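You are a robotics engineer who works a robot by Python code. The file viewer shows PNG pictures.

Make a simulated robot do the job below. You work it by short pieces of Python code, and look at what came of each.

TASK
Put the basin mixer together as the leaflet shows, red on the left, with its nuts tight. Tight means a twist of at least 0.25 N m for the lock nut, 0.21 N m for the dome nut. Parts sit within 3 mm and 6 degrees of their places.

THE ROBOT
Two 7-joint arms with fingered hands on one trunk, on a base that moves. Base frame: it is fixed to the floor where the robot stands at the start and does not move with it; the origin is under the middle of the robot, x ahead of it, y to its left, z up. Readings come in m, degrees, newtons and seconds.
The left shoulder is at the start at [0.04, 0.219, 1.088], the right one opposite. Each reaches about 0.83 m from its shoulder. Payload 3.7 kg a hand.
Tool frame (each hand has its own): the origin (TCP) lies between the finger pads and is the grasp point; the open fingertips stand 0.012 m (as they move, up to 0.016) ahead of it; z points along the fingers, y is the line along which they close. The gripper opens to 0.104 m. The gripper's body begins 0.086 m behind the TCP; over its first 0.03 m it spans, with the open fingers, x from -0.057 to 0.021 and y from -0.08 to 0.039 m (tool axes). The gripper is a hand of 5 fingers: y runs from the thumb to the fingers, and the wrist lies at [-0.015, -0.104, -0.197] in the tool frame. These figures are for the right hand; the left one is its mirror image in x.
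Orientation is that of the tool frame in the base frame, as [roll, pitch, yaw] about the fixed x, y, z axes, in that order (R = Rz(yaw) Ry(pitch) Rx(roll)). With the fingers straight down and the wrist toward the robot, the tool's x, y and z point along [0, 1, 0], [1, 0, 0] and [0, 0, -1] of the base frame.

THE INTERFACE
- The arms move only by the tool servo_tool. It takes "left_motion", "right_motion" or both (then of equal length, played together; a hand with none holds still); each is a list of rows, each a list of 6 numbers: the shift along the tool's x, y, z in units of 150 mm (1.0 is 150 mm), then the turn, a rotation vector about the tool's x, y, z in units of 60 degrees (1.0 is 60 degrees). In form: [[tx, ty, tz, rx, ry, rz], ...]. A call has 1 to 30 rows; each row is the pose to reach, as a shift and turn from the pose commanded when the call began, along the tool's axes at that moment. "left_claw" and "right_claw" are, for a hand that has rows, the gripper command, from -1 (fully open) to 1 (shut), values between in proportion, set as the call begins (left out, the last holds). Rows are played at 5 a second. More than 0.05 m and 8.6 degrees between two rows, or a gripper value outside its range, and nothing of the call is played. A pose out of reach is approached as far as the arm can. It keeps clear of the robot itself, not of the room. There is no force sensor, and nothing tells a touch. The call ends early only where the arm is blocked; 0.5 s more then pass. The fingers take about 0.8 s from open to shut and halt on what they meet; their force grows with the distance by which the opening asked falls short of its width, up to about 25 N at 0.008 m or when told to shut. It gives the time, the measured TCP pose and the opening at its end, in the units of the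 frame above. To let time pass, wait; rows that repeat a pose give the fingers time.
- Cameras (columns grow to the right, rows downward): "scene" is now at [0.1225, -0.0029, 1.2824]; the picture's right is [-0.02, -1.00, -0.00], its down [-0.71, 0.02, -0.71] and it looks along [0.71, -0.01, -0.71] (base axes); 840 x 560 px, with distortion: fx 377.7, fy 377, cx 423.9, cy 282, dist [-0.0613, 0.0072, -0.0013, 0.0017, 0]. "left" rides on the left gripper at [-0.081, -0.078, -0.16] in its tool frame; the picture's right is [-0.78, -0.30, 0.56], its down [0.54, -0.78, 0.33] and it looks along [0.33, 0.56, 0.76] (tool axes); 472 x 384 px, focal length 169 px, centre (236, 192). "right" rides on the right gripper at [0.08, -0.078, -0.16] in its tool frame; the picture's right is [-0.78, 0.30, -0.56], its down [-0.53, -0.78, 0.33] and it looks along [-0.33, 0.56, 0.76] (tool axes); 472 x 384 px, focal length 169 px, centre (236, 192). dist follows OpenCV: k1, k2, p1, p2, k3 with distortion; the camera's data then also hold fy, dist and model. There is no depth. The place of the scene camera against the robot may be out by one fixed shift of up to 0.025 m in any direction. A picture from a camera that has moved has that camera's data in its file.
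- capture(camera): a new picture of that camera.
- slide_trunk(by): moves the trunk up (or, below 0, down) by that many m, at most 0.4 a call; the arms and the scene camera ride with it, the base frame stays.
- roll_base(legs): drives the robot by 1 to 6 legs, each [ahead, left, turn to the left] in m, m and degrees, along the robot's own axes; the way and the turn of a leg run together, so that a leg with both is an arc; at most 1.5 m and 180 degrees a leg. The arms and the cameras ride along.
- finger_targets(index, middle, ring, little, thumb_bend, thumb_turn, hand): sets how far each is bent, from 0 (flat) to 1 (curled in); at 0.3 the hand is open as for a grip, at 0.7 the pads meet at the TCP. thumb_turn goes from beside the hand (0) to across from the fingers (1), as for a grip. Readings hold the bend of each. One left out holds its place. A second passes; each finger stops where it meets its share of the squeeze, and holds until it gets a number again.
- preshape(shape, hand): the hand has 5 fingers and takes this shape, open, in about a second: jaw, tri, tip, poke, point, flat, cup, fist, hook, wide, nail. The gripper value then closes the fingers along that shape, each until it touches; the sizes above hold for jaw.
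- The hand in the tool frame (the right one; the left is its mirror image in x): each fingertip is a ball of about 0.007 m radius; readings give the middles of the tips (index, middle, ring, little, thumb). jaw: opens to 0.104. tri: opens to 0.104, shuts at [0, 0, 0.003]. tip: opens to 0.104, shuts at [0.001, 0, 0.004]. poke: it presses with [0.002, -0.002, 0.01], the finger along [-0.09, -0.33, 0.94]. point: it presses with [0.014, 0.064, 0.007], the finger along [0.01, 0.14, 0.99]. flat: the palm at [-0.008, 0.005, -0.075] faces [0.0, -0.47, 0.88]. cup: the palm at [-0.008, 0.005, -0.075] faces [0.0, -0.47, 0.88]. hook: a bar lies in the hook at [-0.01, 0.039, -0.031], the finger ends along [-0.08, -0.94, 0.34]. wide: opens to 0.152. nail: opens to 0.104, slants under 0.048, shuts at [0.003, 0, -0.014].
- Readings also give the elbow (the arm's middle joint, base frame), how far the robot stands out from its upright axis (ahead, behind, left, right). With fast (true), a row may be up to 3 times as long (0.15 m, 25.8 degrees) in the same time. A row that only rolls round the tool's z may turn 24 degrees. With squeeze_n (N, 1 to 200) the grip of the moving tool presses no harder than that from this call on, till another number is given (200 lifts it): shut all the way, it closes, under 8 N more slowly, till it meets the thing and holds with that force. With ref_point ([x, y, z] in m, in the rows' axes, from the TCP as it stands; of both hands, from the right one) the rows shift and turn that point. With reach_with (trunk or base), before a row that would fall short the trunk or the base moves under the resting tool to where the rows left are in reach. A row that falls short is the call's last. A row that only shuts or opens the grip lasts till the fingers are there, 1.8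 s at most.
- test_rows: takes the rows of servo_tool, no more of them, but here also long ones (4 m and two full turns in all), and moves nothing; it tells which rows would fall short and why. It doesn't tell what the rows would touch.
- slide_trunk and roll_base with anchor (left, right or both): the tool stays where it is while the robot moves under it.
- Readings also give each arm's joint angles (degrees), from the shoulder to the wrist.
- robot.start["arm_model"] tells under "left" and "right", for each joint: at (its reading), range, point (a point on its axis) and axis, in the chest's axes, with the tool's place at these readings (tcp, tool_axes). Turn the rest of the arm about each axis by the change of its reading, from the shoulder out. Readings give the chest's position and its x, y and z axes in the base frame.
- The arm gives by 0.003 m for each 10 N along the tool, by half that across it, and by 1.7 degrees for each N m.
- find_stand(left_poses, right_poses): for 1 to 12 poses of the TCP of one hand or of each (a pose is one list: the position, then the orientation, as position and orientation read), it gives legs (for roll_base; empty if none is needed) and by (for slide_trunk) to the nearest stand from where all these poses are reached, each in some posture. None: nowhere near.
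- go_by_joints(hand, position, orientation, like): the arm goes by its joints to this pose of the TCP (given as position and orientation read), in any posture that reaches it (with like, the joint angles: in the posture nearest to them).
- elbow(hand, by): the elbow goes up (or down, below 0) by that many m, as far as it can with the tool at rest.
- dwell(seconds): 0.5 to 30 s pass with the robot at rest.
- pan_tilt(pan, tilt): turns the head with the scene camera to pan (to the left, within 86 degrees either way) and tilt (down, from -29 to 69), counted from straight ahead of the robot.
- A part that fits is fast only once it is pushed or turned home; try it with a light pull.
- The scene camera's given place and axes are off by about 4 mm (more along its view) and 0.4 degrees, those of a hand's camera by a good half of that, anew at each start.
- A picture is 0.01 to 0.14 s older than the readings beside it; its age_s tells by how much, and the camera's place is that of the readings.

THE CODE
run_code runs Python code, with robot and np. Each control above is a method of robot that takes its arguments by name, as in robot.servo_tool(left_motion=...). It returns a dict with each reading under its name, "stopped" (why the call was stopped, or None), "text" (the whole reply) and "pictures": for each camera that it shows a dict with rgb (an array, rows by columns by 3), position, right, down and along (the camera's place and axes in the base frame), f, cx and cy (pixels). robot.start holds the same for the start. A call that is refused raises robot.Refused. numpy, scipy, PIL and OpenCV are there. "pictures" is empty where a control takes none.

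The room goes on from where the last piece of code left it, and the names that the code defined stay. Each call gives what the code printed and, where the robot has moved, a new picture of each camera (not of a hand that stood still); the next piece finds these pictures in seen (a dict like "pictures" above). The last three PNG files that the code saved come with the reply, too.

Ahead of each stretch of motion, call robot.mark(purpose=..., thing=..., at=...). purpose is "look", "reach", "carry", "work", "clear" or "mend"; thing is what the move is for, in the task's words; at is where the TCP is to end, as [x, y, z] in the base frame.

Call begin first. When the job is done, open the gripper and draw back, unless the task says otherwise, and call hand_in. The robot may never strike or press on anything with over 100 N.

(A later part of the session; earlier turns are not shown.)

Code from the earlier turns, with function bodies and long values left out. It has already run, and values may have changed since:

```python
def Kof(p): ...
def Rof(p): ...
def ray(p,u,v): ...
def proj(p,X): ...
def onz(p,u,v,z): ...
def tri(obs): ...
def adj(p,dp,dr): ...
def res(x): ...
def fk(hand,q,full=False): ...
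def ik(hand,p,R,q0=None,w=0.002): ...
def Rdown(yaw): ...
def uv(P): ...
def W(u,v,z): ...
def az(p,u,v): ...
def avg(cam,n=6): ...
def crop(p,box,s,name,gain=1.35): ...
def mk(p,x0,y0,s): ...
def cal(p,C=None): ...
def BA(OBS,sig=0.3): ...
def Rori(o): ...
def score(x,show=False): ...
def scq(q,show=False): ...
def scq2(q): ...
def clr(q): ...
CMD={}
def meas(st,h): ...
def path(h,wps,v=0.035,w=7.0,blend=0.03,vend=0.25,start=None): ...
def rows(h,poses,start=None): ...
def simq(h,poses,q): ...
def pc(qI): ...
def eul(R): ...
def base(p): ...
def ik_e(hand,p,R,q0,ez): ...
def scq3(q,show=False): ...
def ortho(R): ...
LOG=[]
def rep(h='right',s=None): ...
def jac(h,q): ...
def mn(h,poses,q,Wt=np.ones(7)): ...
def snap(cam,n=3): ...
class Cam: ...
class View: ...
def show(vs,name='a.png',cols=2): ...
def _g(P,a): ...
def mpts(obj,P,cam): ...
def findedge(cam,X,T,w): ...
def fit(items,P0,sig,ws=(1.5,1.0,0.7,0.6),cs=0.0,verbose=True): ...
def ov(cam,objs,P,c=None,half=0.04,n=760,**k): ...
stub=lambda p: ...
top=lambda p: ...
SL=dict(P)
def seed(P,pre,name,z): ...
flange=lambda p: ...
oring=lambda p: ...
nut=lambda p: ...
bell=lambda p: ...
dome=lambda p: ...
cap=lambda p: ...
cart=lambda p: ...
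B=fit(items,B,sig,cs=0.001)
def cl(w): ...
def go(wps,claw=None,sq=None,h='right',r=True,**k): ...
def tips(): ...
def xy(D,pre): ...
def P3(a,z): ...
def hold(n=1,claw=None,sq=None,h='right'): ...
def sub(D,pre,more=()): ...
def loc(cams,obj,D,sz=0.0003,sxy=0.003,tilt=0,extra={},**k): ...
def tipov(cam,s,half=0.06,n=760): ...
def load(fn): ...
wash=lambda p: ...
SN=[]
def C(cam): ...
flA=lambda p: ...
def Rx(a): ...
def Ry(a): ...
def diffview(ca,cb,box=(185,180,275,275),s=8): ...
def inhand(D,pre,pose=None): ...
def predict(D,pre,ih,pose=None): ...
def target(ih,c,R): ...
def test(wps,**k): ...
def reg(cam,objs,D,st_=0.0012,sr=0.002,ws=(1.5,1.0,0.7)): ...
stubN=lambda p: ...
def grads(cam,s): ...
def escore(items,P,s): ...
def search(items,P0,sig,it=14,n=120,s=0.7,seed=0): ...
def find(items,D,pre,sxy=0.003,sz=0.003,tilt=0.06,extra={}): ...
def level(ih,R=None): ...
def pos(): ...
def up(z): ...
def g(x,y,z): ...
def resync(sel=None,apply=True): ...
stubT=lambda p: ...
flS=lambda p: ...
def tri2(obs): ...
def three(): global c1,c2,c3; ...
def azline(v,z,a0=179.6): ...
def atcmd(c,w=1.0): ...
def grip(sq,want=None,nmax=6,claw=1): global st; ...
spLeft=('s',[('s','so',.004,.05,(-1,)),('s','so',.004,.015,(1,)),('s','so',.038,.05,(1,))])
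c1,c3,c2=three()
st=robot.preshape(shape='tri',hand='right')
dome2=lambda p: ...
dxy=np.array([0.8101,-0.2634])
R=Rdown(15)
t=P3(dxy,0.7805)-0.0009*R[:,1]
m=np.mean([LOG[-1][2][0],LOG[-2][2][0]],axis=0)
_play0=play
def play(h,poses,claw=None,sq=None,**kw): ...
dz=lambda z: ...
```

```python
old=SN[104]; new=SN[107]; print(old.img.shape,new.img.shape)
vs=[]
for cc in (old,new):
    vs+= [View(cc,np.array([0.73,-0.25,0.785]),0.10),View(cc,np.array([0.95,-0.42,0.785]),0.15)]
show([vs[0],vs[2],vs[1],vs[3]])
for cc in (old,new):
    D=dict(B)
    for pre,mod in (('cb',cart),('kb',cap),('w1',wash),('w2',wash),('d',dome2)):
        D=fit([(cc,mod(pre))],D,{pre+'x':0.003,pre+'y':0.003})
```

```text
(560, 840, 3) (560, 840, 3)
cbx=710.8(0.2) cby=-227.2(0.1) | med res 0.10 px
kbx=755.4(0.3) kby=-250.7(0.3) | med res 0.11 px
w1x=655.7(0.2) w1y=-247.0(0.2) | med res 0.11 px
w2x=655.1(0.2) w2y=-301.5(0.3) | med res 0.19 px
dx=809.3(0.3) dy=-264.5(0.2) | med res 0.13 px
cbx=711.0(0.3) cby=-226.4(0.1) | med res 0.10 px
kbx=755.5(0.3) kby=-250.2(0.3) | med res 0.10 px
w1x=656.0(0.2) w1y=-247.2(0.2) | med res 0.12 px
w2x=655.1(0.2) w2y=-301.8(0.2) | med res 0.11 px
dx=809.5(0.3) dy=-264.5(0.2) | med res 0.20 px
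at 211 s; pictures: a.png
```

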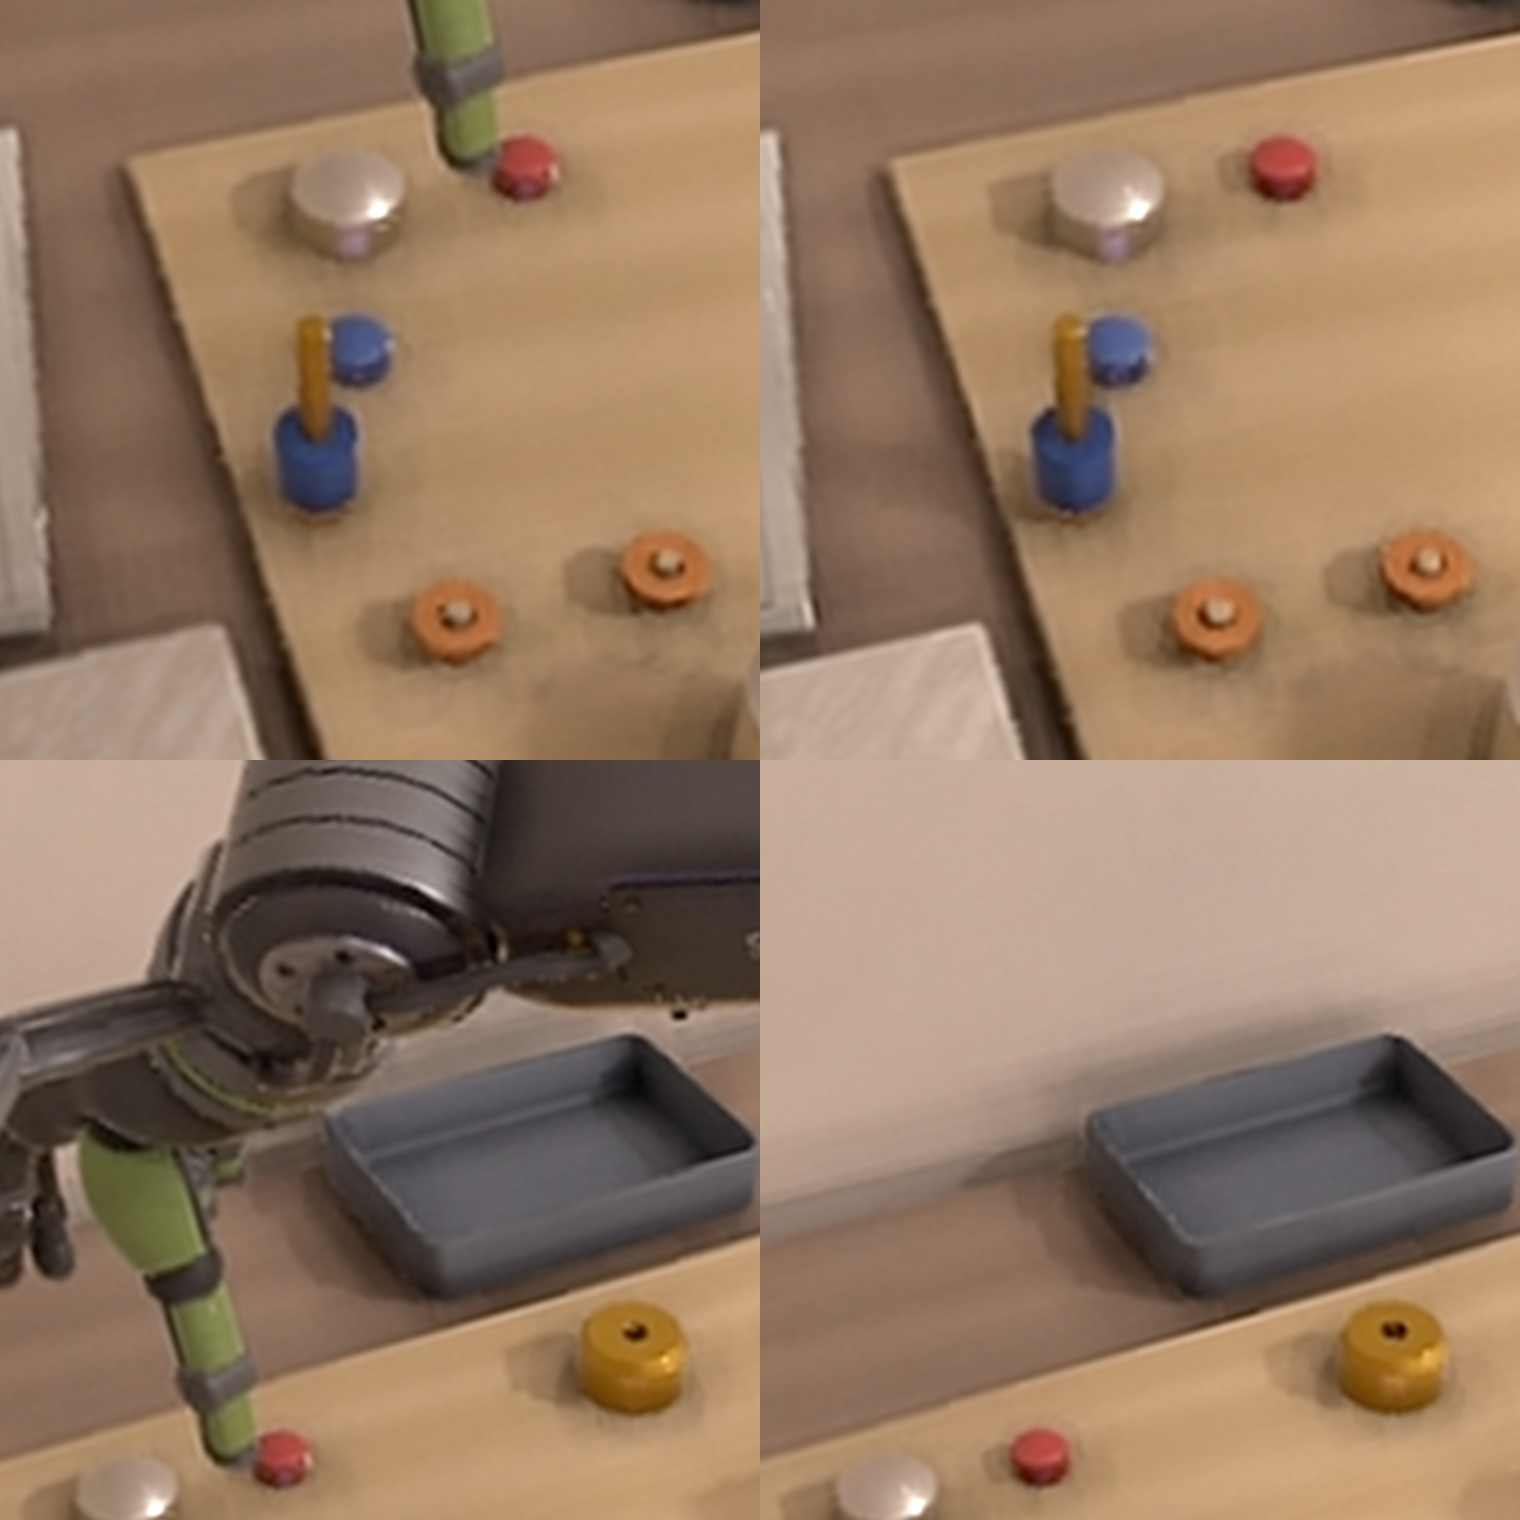

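```python
robot.mark(purpose='mend',thing='dome nut',at=base(P3(dxy,0.82)))
R=Rdown(15)
go([(np.array([0.54,-0.175,0.88]),R,0.04),(np.array([0.80,-0.262,0.88]),R,0.045),(P3(dxy,0.82),R,0.03)],claw=cl(0.05))
three(); atcmd(c1)
D=dict(B); D.update(dr=0.016,dh=0.0155)
it=[(c1,dome2('d'))]
D=search(it,D,{'dx':0.003,'dy':0.003})
D=fit(it,D,{'dx':0.003,'dy':0.003,'dr':0.001,'dh':0.002})
show([ov(c1,[dome2('d')],D,P3(dxy,0.772),0.04),ov(c2,[dome2('d')],D,P3(dxy,0.772),0.04)])
```

```text
right t 214.5 at [ 0.8125 -0.2655  0.8219] err mm [ 2.4 -2.1  1.9] rot [ 0.03 -0.1  -0.1 ] w 0.0506 elb [ 0.515 -0.513  1.082] q [89, 34, -102, 84, -117, 50, -132]
dx=807.8(0.3) dy=-261.7(0.2) dr=15.8(0.1) dh=15.5(0.8) | med res 0.12 px
at 215 s; pictures: scene, right, a.png
```

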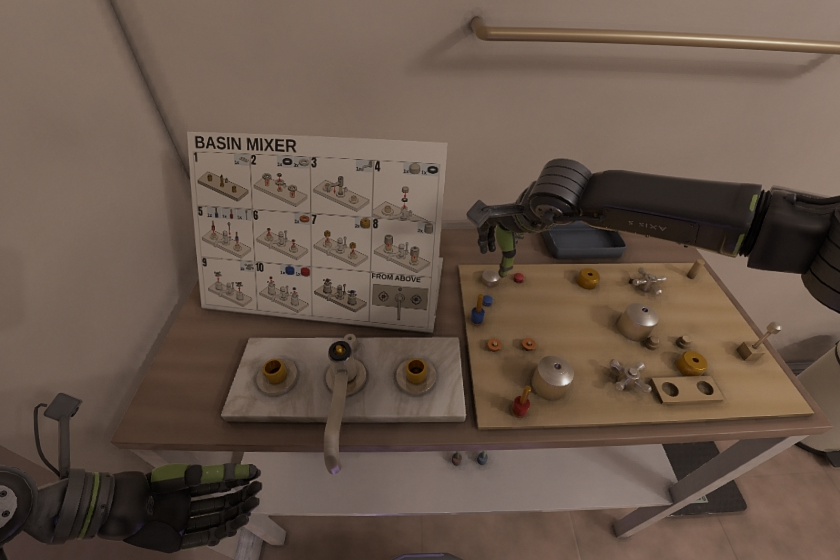

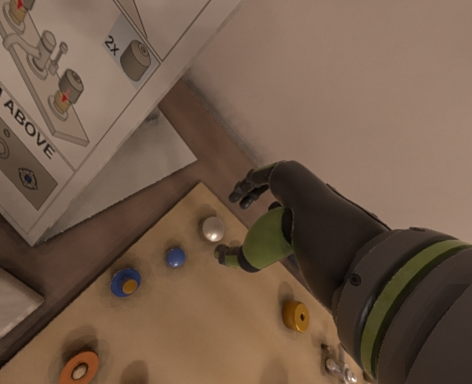

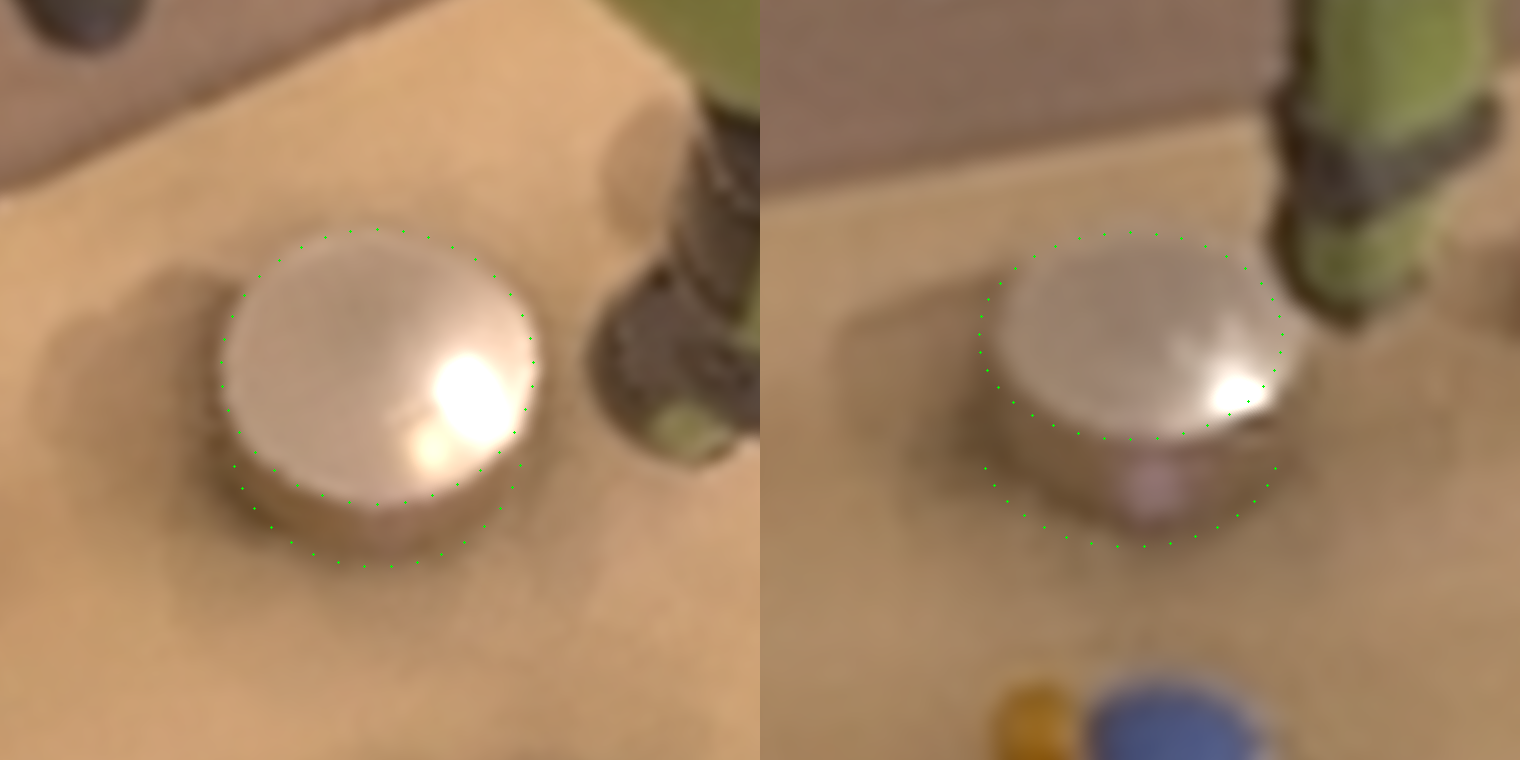

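```python
o1=SN[102]
D=dict(B); D.update(dr=0.016,dh=0.0155)
obs=[('d',dome2),('kb',cap),('cb',cart),('w1',wash),('n1',nut)]
for pre,mod in obs:
    D=search([(o1,mod(pre))],D,{pre+'x':0.002,pre+'y':0.002})
    D=fit([(o1,mod(pre))],D,{pre+'x':0.003,pre+'y':0.003})
D2=dict(D)
for pre,mod in obs:
    D2=search([(c1,mod(pre))],D2,{pre+'x':0.003,pre+'y':0.003})
    D2=fit([(c1,mod(pre))],D2,{pre+'x':0.003,pre+'y':0.003},verbose=False)
    print(pre,(xy(D,pre)-xy(D2,pre)).round(4)*1000, (xy(D,pre)-c1.p[:2]).round(3))
import copy
cc=copy.deepcopy(c1); cc.p=cc.p+np.array([0.0025,-0.001,0.0]); cc.o=cc.o if False else cc.o
print(c1.p,c1.o)
```

```text
dx=810.4(0.1) dy=-262.7(0.2) | med res 0.11 px
kbx=757.2(0.2) kby=-249.4(0.2) | med res 0.15 px
cbx=713.0(0.1) cby=-226.7(0.1) | med res 0.12 px
w1x=656.6(0.1) w1y=-245.8(0.1) | med res 0.26 px
n1x=802.9(0.2) n1y=-446.8(0.2) | med res 0.40 px
Traceback (most recent call last):
  File "code105", line 12, in <module>
    print(pre,(xy(D,pre)-xy(D2,pre)).round(4)*1000, (xy(D,pre)-c1.p[:2]).round(3))
                                                               ~~~~^^^^
KeyError: slice(None, 2, None)
at 215 s; pictures: none, as the robot has not moved
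```

```python
D2=dict(D); A=[];b=[]
for pre,mod in obs:
    D2=search([(c1,mod(pre))],D2,{pre+'x':0.003,pre+'y':0.003})
    D2=fit([(c1,mod(pre))],D2,{pre+'x':0.003,pre+'y':0.003},verbose=False)
    d=xy(D,pre)-xy(D2,pre); r=(xy(D,pre)-c1.o[:2])/(c1.o[2]-0.78)
    print(pre,d.round(4)*1000,r.round(2))
    A+=[[1,0,r[0]],[0,1,r[1]]]; b+=list(d)
x=np.linalg.lstsq(np.array(A),np.array(b),rcond=None)[0]; print(x*1000)
```

```text
d [ 2.5 -0.9] [ 0.48 -0.27]
kb [ 2.3 -0.7] [ 0.22 -0.21]
cb [ 2.2 -0.8] [-0.   -0.09]
w1 [1.4 0.7] [-0.28 -0.19]
n1 [ 1.8 -2.9] [ 0.45 -1.19]
[ 1.7254 -0.182   1.8793]
at 215 s; pictures: none, as the robot has not moved
```

```python
CMD['right']=(CMD['right'][0]+np.array([0.002,-0.0006,0.0018]),CMD['right'][1])
B.update(dr=0.016,dh=0.0155)
dxy=np.array([0.8102,-0.2632]); R=Rdown(15)
t=P3(dxy,0.7805)-0.0009*R[:,1]
robot.mark(purpose='reach',thing='dome nut',at=base(t))
go([(t+dz(0.018),R,0.015),(t,R,0.01)])
print(grip(12,want=0.036))
three()
show([View(c1,P3(dxy,0.772),0.05),View(c2,P3(dxy,0.772),0.05)])
```

```text
right t 216.0 at [ 0.81   -0.2646  0.7792] err mm [ 0.6 -1.1 -1.3] rot [ 0.03 -0.1  -0.1 ] w 0.0506 elb [ 0.515 -0.511  1.06 ] q [85, 33, -103, 83, -122, 46, -129]
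right t 216.9 at [ 0.81   -0.2646  0.7795] err mm [ 0.6 -1.1 -1. ] rot [ 0.03 -0.1  -0.1 ] w 0.0303 elb [ 0.515 -0.511  1.06 ] q [85, 33, -103, 83, -122, 46, -129]
 w 0.0245 w 0.022 w 0.0216
[[ 0.0097  0.0178  0.004 ]
 [-0.0086  0.017   0.0042]
 [-0.0002 -0.0222  0.003 ]]
True
at 219 s; pictures: scene, right, a.png
```

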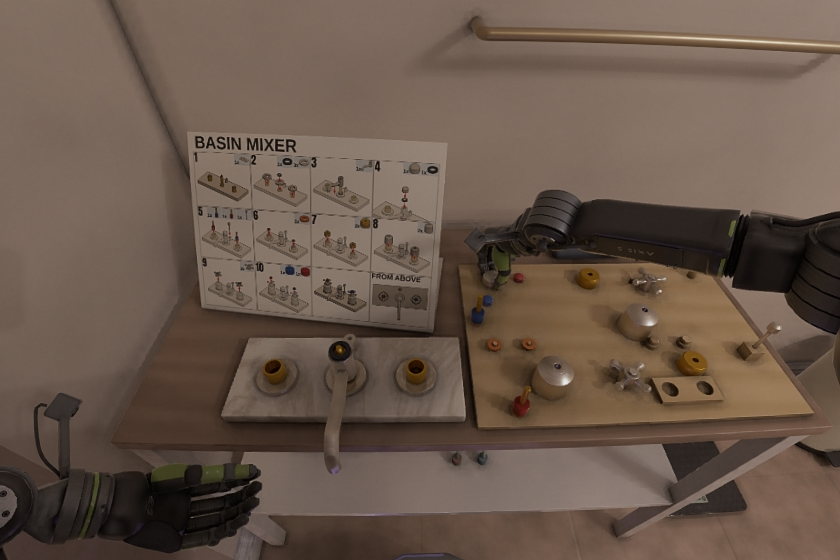

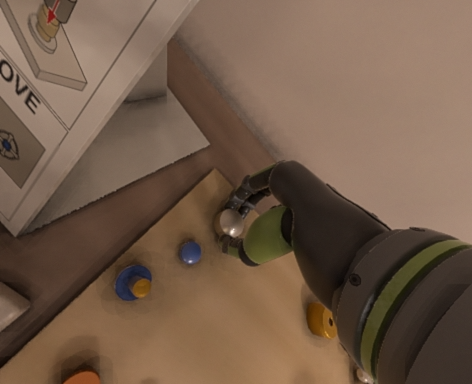

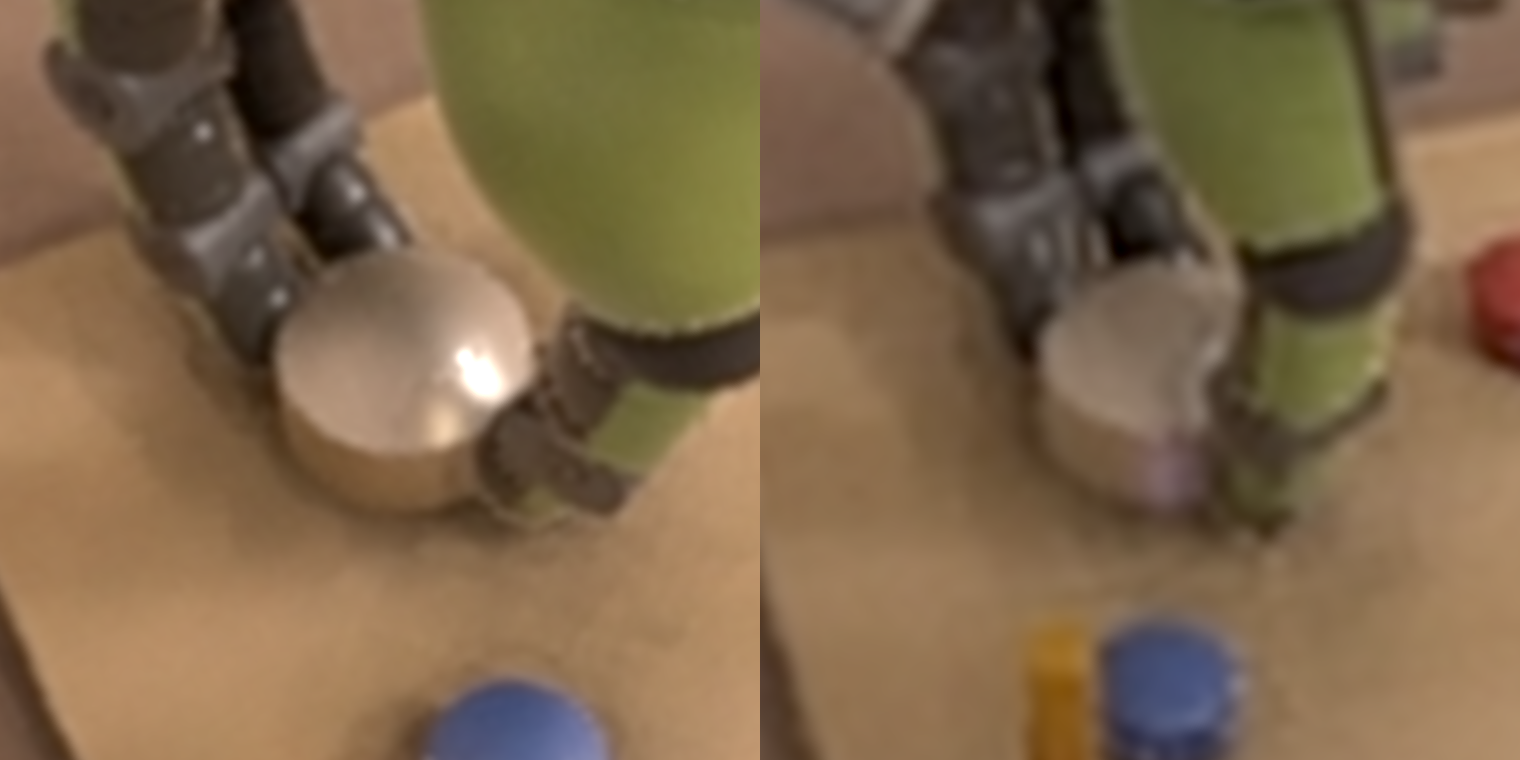

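```python
Mxy=np.array([SL['Mx'],SL['My']])
R=Rdown(70); t=P3(Mxy,0.880)+0.001*R[:,1]
wps=[(P3(pos()[:2],0.80),None,0.01),(P3(pos()[:2],0.87),None,0.03),(np.array([0.68,-0.19,0.905]),Rdown(35),0.04),(P3(t[:2],0.90),R,0.04),(t,R,0.015)]
test(wps)
robot.mark(purpose='carry',thing='dome nut',at=base(t))
go(wps)
three()
Mt=P3(Mxy,0.862)
show([View(c1,Mt,0.045),View(c3,Mt,0.045),View(c2,Mt,0.045)])
```

```text
17 every row is in reach
right t 222.4 at [ 0.5993 -0.0201  0.878 ] err mm [-0.1 -0.2 -2. ] rot [-0.16 -0.15 -0.1 ] w 0.023 elb [ 0.552 -0.416  1.109] q [95, 14, -97, 104, -102, 49, -154]
at 222 s; pictures: scene, right, a.png
```

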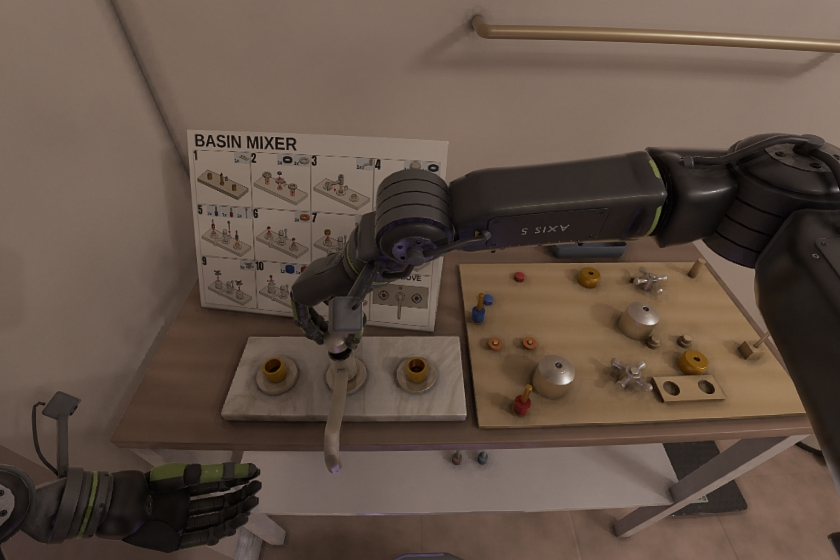

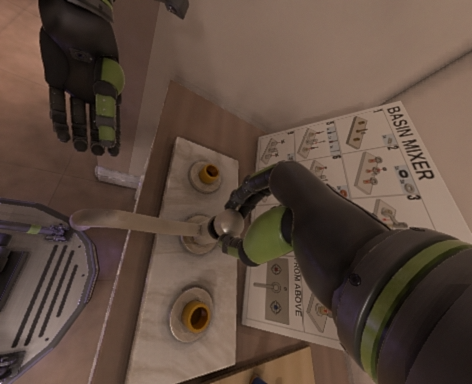

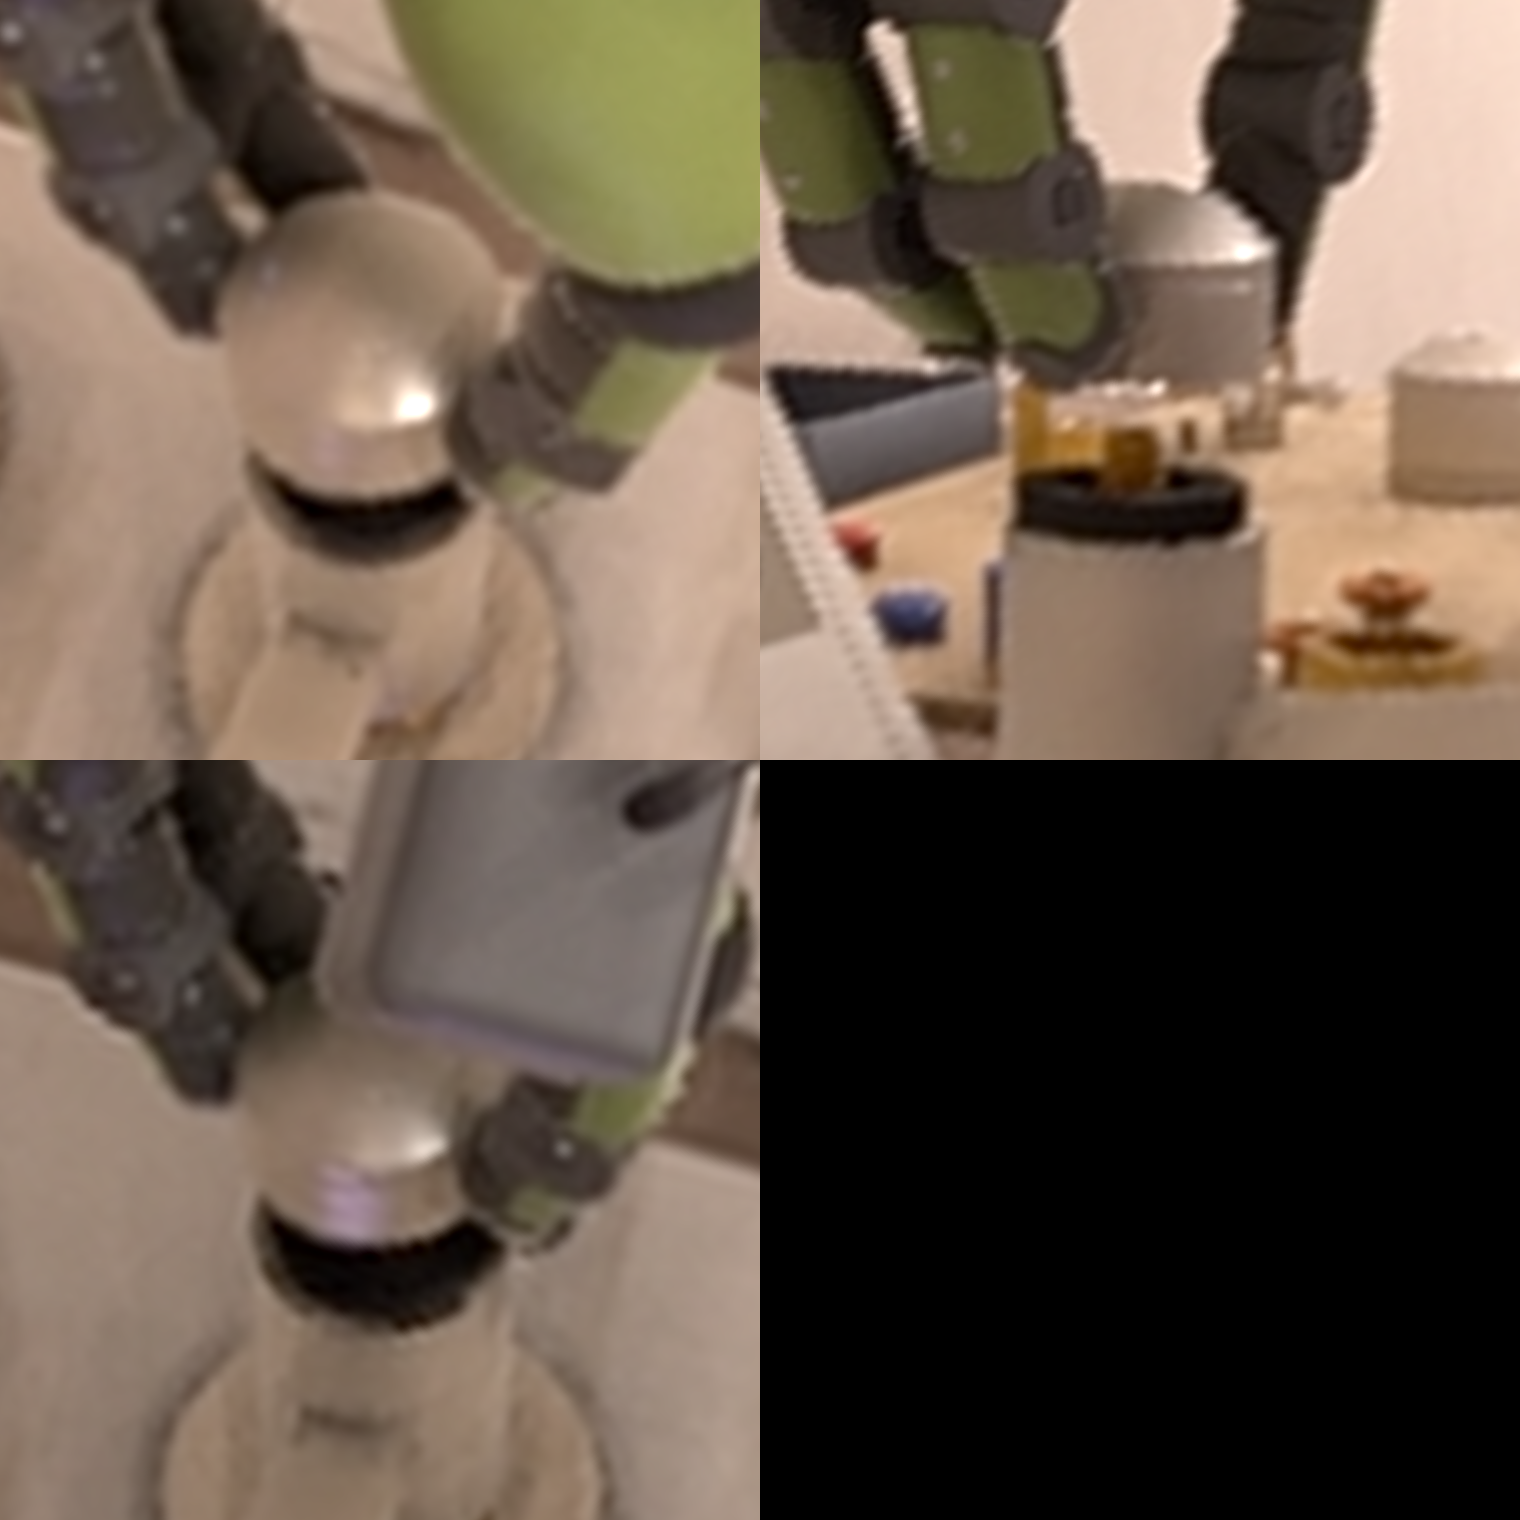

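```python
atcmd(c1)
reg(c1,[flS('L'),flS('R'),flS('M'),stubT('L'),stubT('R')],SL)
spS=('s',[('s','so',0.004,0.05,(-1,)),('s','so',0.004,0.015,(1,)),('s','so',0.038,0.05,(1,))])
reg(c3,[flS('L'),stubT('L'),spLeft,flS('M')],SL)
D=dict(SL); D.update(dx=Mxy[0],dy=Mxy[1],dz=0.864,dr=0.0158,dh=0.0145)
dR=('d',[('c','dr','dh',(-80,50)),('c','dr',0,(-60,50)),('c','dr','dh','far')])
dL=('d',[('s','dr',0.001,0.013,(1,)),('c','dr',0,(0,80)),('c','dr','dh',(0,80))])
D=find([(c1,dR),(c3,dL)],D,'d',tilt=0.04)
show([ov(c1,[dR,flS('M')],D,Mt,0.045),ov(c3,[dL,spLeft],D,Mt,0.045),ov(c1,[flS('L'),flS('R'),flS('M'),stubT('L'),stubT('R')],D,P3(Mxy,0.79),0.16),ov(c3,[flS('L'),stubT('L'),spLeft,flS('M')],D,P3(Mxy+[0,0.04],0.81),0.08)])
```

```text
reg right [-0.2 -0.2 -3.2 -2.2  1.3 -2. ] med 0.20 n 209/227
reg left [-0.2 -0.8  0.9 -1.5  0.2 -1.4] med 0.20 n 152/158
dx=598.7(0.2) dy=-21.6(0.3) dz=864.6(0.3) da=-34.6(14.0) db=42.0(16.4) | med res 0.11 px
at 222 s; pictures: a.png
```

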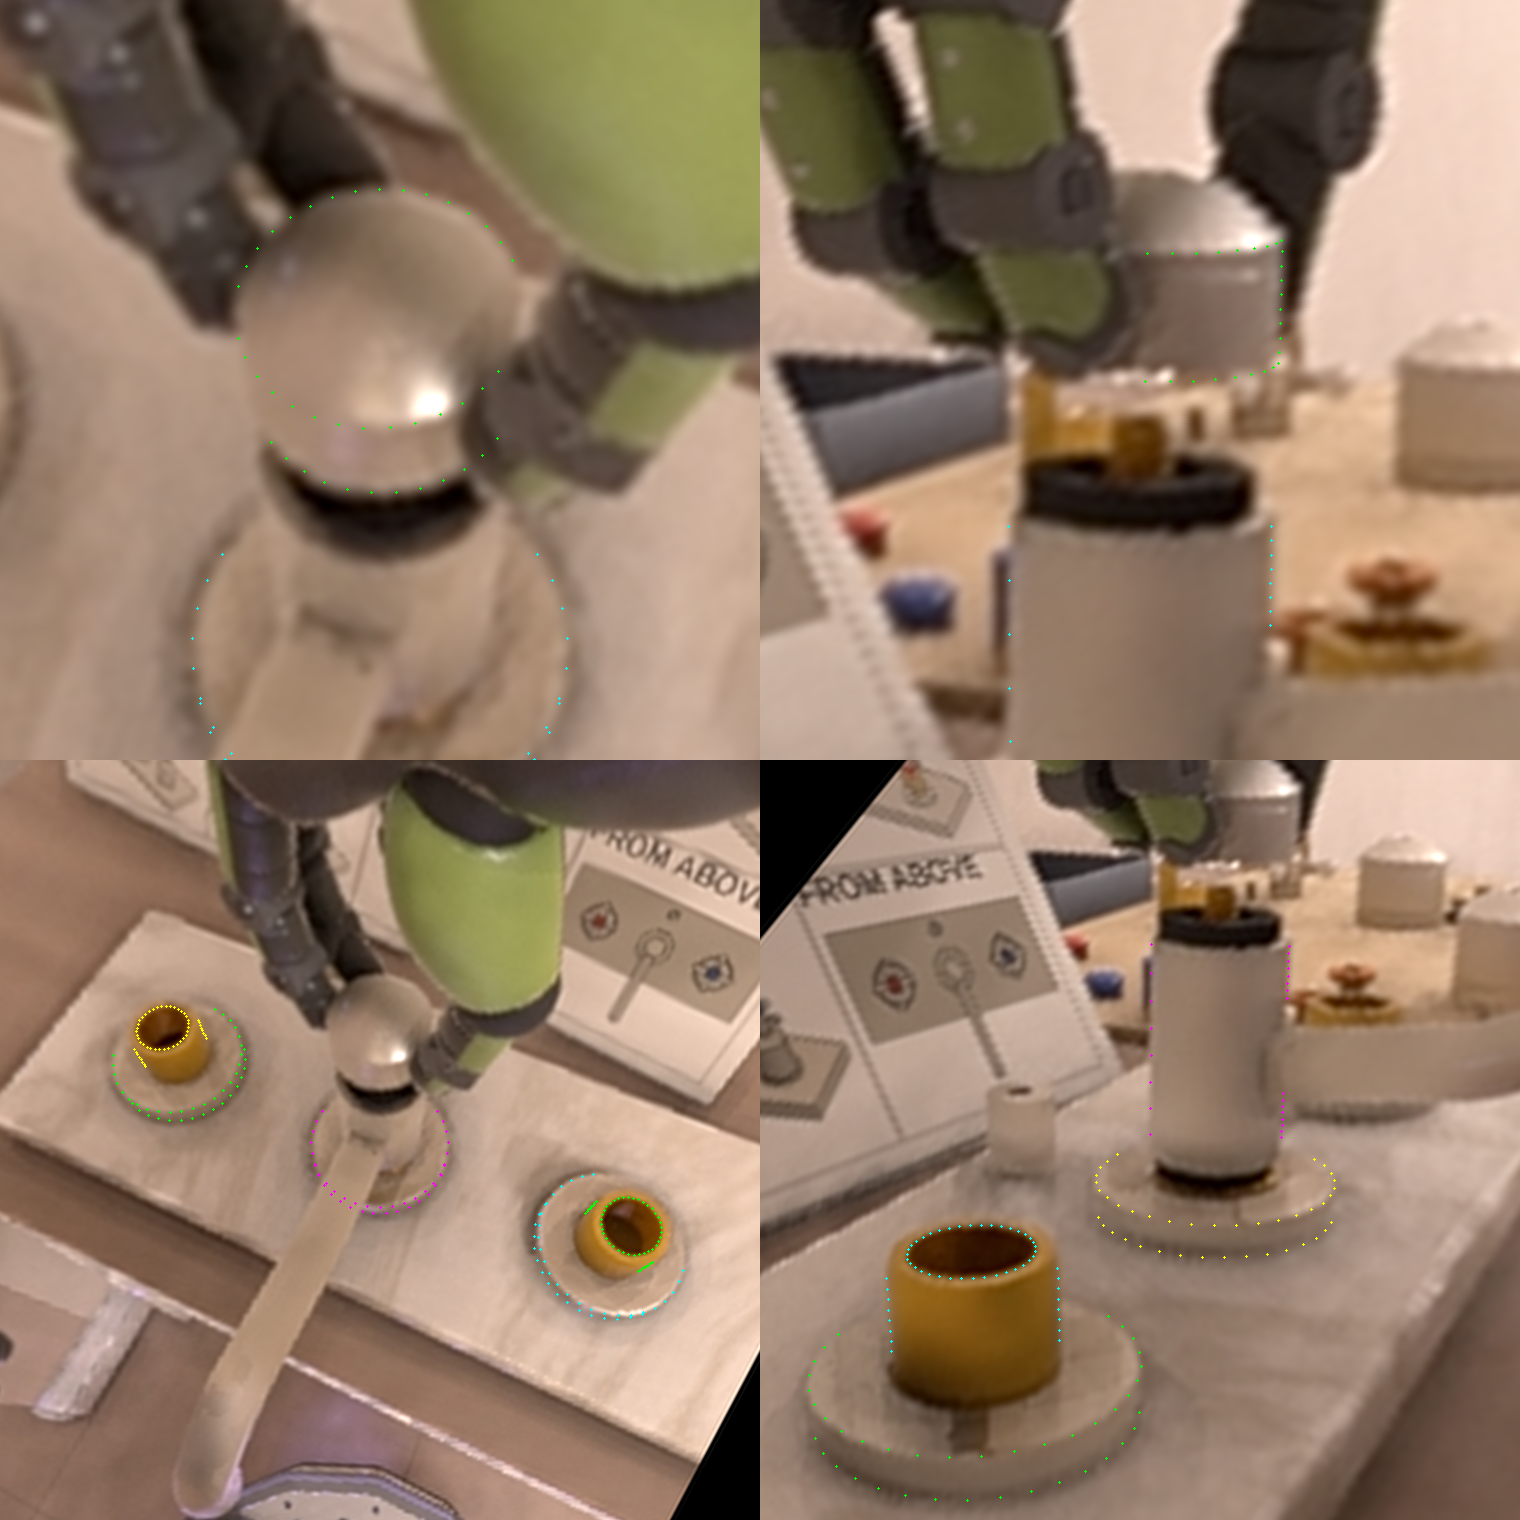

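```python
D['da']*=0.6; D['db']*=0.6
IH=inhand(D,'d'); print(IH)
R=level(IH)
t1=target(IH,P3(Mxy,0.8605),R); t2=target(IH,P3(Mxy,0.854),R)
print(t1,t2)
go([(t1,R,0.004),(t2,R,0.003)])
three(); atcmd(c1)
reg(c1,[flS('L'),flS('R'),flS('M'),stubT('L'),stubT('R')],SL)
reg(c3,[flS('L'),stubT('L'),spLeft,flS('M')],SL)
D=predict(D,'d',IH)
D=find([(c1,dR),(c3,dL)],D,'d',tilt=0.04)
show([ov(c1,[dR,flS('M')],D,Mt,0.045),ov(c3,[dL,spLeft],D,Mt,0.045)])
```

```text
(array([ 0.0001, -0.0019,  0.0154]), array([ 0.0281,  0.0166, -0.9995]))
(array([ 0.6002, -0.0194,  0.8759]), array([[-0.9394,  0.3422, -0.0207],
       [ 0.3417,  0.9395,  0.0252],
       [ 0.0281,  0.0166, -0.9995]])) (array([ 0.6002, -0.0194,  0.8694]), array([[-0.9394,  0.3422, -0.0207],
       [ 0.3417,  0.9395,  0.0252],
       [ 0.0281,  0.0166, -0.9995]]))
Traceback (most recent call last):
  File "code110", line 7, in <module>
    go([(t1,R,0.004),(t2,R,0.003)])
    ~~^^^^^^^^^^^^^^^^^^^^^^^^^^^^^
  File "code33", line 4, in go
    play(h,path(h,wps,**k),claw,sq)
           ~~~~^^^^^^^^^^^
  File "code17", line 10, in path
    P.append(np.array(wp[0],float));Rs.append(Rs[-1] if wp[1] is None else wp[1]);sp.append(wp[2] if len(wp)>2 else v)
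             ~~~~~~~~^^^^^^^^^^^^^
ValueError: setting an array element with a sequence. The requested array has an inhomogeneous shape after 2 dimensions. The detected shape was (2, 3) + inhomogeneous part.
at 222 s; pictures: none, as the robot has not moved
```

```python
go([(t1[0],R,0.004),(t2[0],R,0.003)])
three(); atcmd(c1)
reg(c1,[flS('L'),flS('R'),flS('M'),stubT('L'),stubT('R')],SL)
reg(c3,[flS('L'),stubT('L'),spLeft,flS('M')],SL)
D=predict(D,'d',IH)
D=find([(c1,dR),(c3,dL)],D,'d',tilt=0.04)
show([ov(c1,[dR,flS('M')],D,Mt,0.045),ov(c3,[dL,spLeft],D,Mt,0.045)])
```

```text
right t 223.5 at [ 0.6007 -0.021   0.8681] err mm [ 0.6 -1.6 -1.3] rot [-0.4  -0.08 -0.1 ] w 0.023 elb [ 0.552 -0.417  1.096] q [93, 15, -97, 104, -102, 48, -155]
reg right [-0.7 -1.2  0.5  0.7  0.7 -5.1] med 0.32 n 213/227
reg left [-0.2 -0.6  1.  -1.4  0.1 -1. ] med 0.20 n 152/158
dx=600.2(0.2) dy=-21.9(0.3) dz=856.6(0.3) da=-77.6(17.2) db=74.3(19.5) | med res 0.19 px
at 224 s; pictures: scene, right, a.png
```

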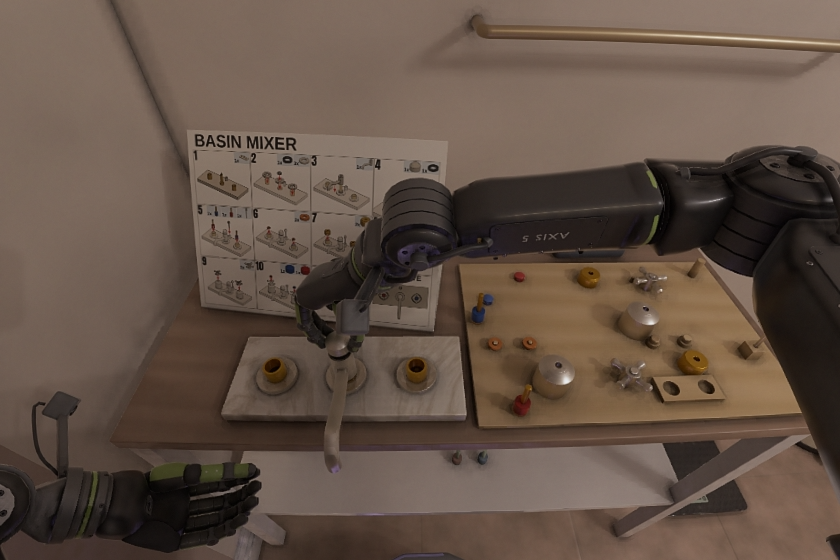

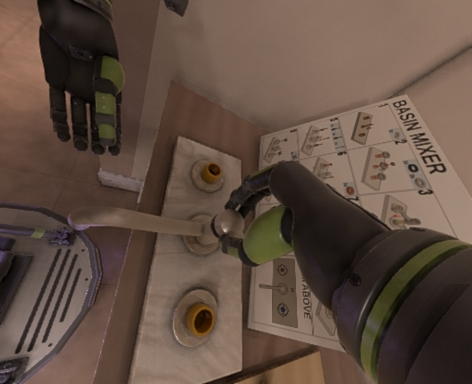

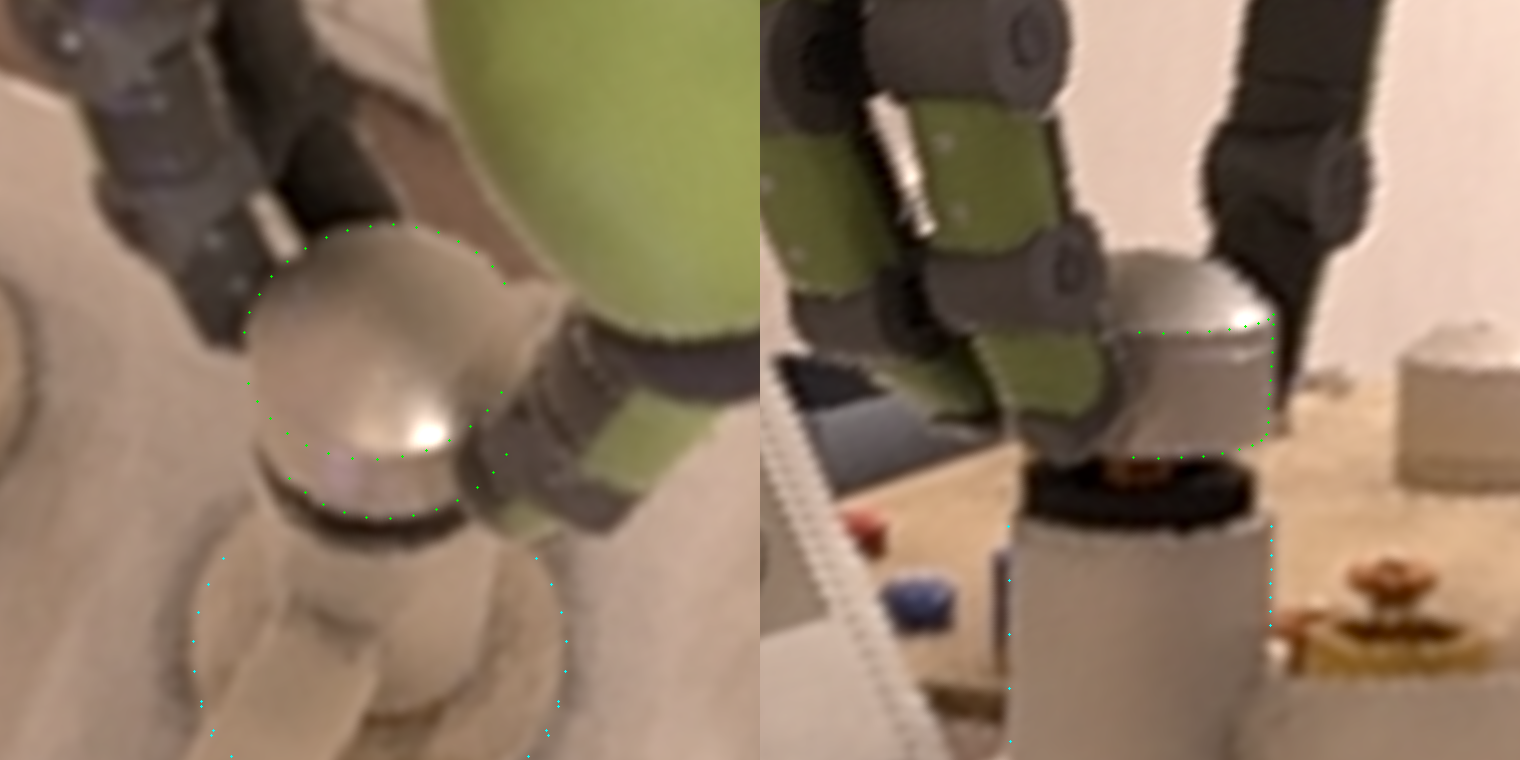

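```python
CMD['right']=(CMD['right'][0]+np.array([0,-0.0004,-0.0013]),CMD['right'][1])
atcmd(c1)
reg(c1,[flS('L'),flS('R'),flS('M'),stubT('L'),stubT('R')],SL,ws=(2,1.5,1.0,0.7,0.7))
D.update(da=0,db=0)
D=find([(c1,dR),(c3,dL)],D,'d',tilt=0.04)
diffview(SN[-6],c1)
show([ov(c1,[dR,flS('M')],D,Mt,0.045),ov(c1,[flS('L'),flS('R'),flS('M'),stubT('L'),stubT('R')],D,P3(Mxy,0.79),0.16)],name='b.png')
print(st['text'][st['text'].find('right_position'):])
```

```text
reg right [ 0.  -1.4 -2.3 -3.4  0.9 -0.1] med 0.21 n 210/227
dx=599.4(0.2) dy=-22.3(0.3) dz=855.1(0.3) da=-12.3(13.9) db=18.2(16.3) | med res 0.11 px
right_position: [0.5845, 0.1403, 0.8681]
right_orientation: [179.4, -1.4, 175.4]
right_grip_width: 0.023
right_shape: tri
right_bend: [0.62, 0.63, 1.0, 1.0, 0.6, 1.0]
right_fingertips: [[0.0097, 0.0178, 0.004], [-0.0091, 0.0158, 0.0033], [-0.0255, -0.0054, -0.0645], [-0.0365, -0.0058, -0.0706], [0.0002, -0.0209, 0.0026]]
right_joint angles: [92.9, 15.0, -97.0, 103.5, -102.3, 47.6, -155.2]
right_elbow: [0.6438, -0.2542, 1.096]
right joints allow a turn about the tool's z of: [150.0, 0.0]
trunk travel left (down, up): [-0.325, 0.147]
robot x, y, heading: [0.2267, -0.0777, 15.6]
stands out: [0.467, 0.389, 0.434, 0.337]
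chest position: [0.2308, -0.076, 1.0848]
chest axes: [[0.9635, 0.2675, -0.0003], [-0.2675, 0.9635, -0.001], [0.0, 0.001, 1.0]]
head pan, tilt: [-1.2, 45.0]
at 224 s; pictures: b.png
```

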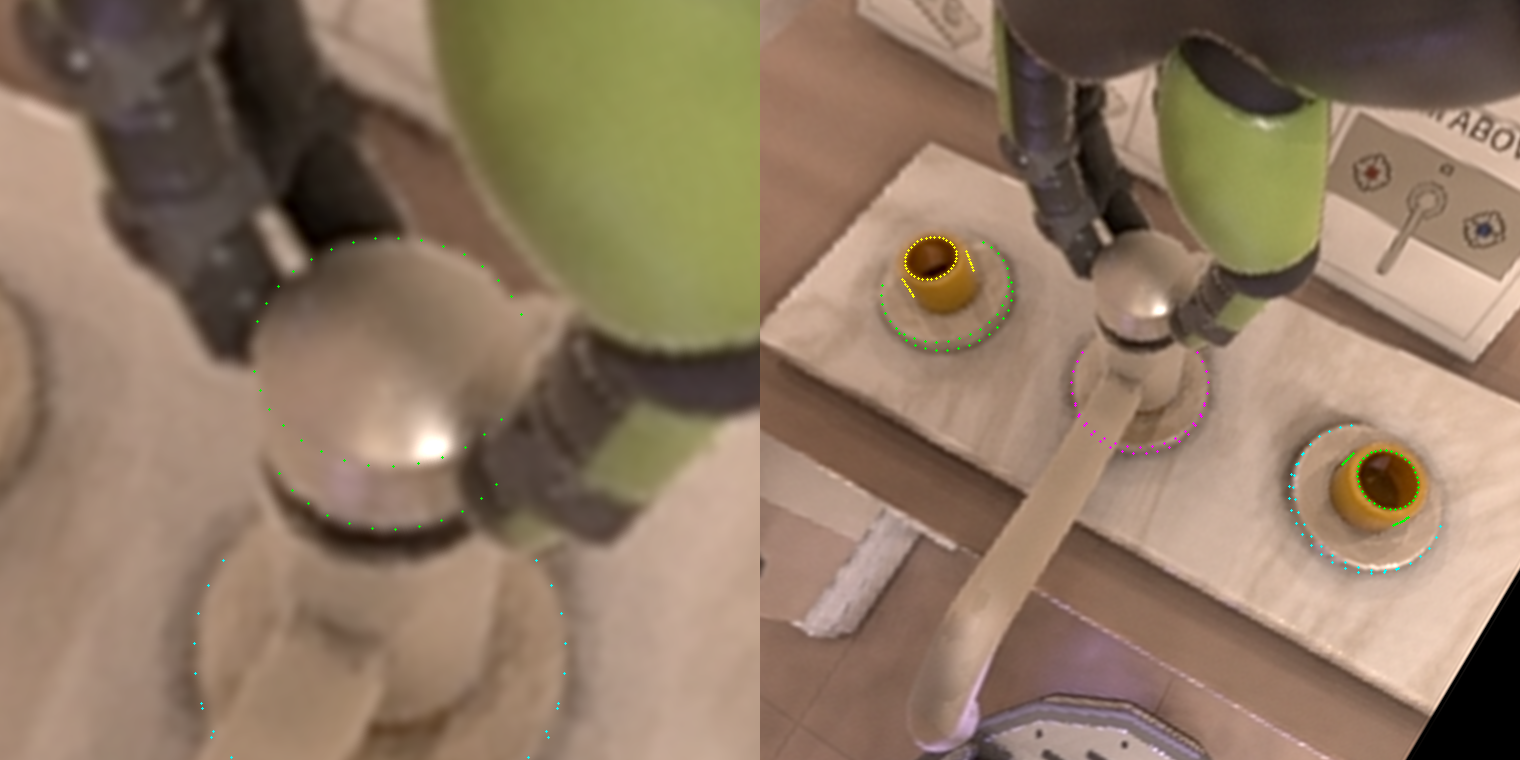

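```python
from scipy.spatial.transform import Rotation as Rot
def Rz_(a): return Rot.from_euler('z',a,degrees=True).as_matrix()
def turnposes(c,ang,down=0.0,step=8.0,shift=np.zeros(3),start=None):
    p0,R0=CMD['right'] if start is None else start
    n=int(np.ceil(abs(ang)/step)); out=[]
    for i in range(1,n+1):
        f=i/n; Q=Rz_(ang*f); g=min(1,i/2)
        out.append((c+Q@(p0-c)+g*shift-dz(down*f),Q@R0))
    return out
def yaw(): R=CMD['right'][1]; return np.degrees(np.arctan2(R[1,1],R[0,1]))
c=CMD['right'][0]+CMD['right'][1]@IH[0]; print(c)
ps=turnposes(c,-115,down=0.001,shift=np.array([-0.0002,0.0009,-0.001]))
robot.mark(purpose='work',thing='dome nut',at=base(ps[-1][0]))
play('right',ps); rep()
three()
show([View(c1,Mt,0.045),View(c3,Mt,0.045),View(c2,Mt,0.045)])
```

```text
[ 0.5991 -0.0212  0.8527]
right t 227.0 at [ 0.598  -0.0222  0.8667] err mm [-1.7 -0.4  0.6] rot [-0.33 -0.31 -0.03] w 0.0224 elb [ 0.54  -0.253  1.09 ] q [90, -16, -95, 85, -113, 115, -38]
at 227 s; pictures: scene, right, a.png
```

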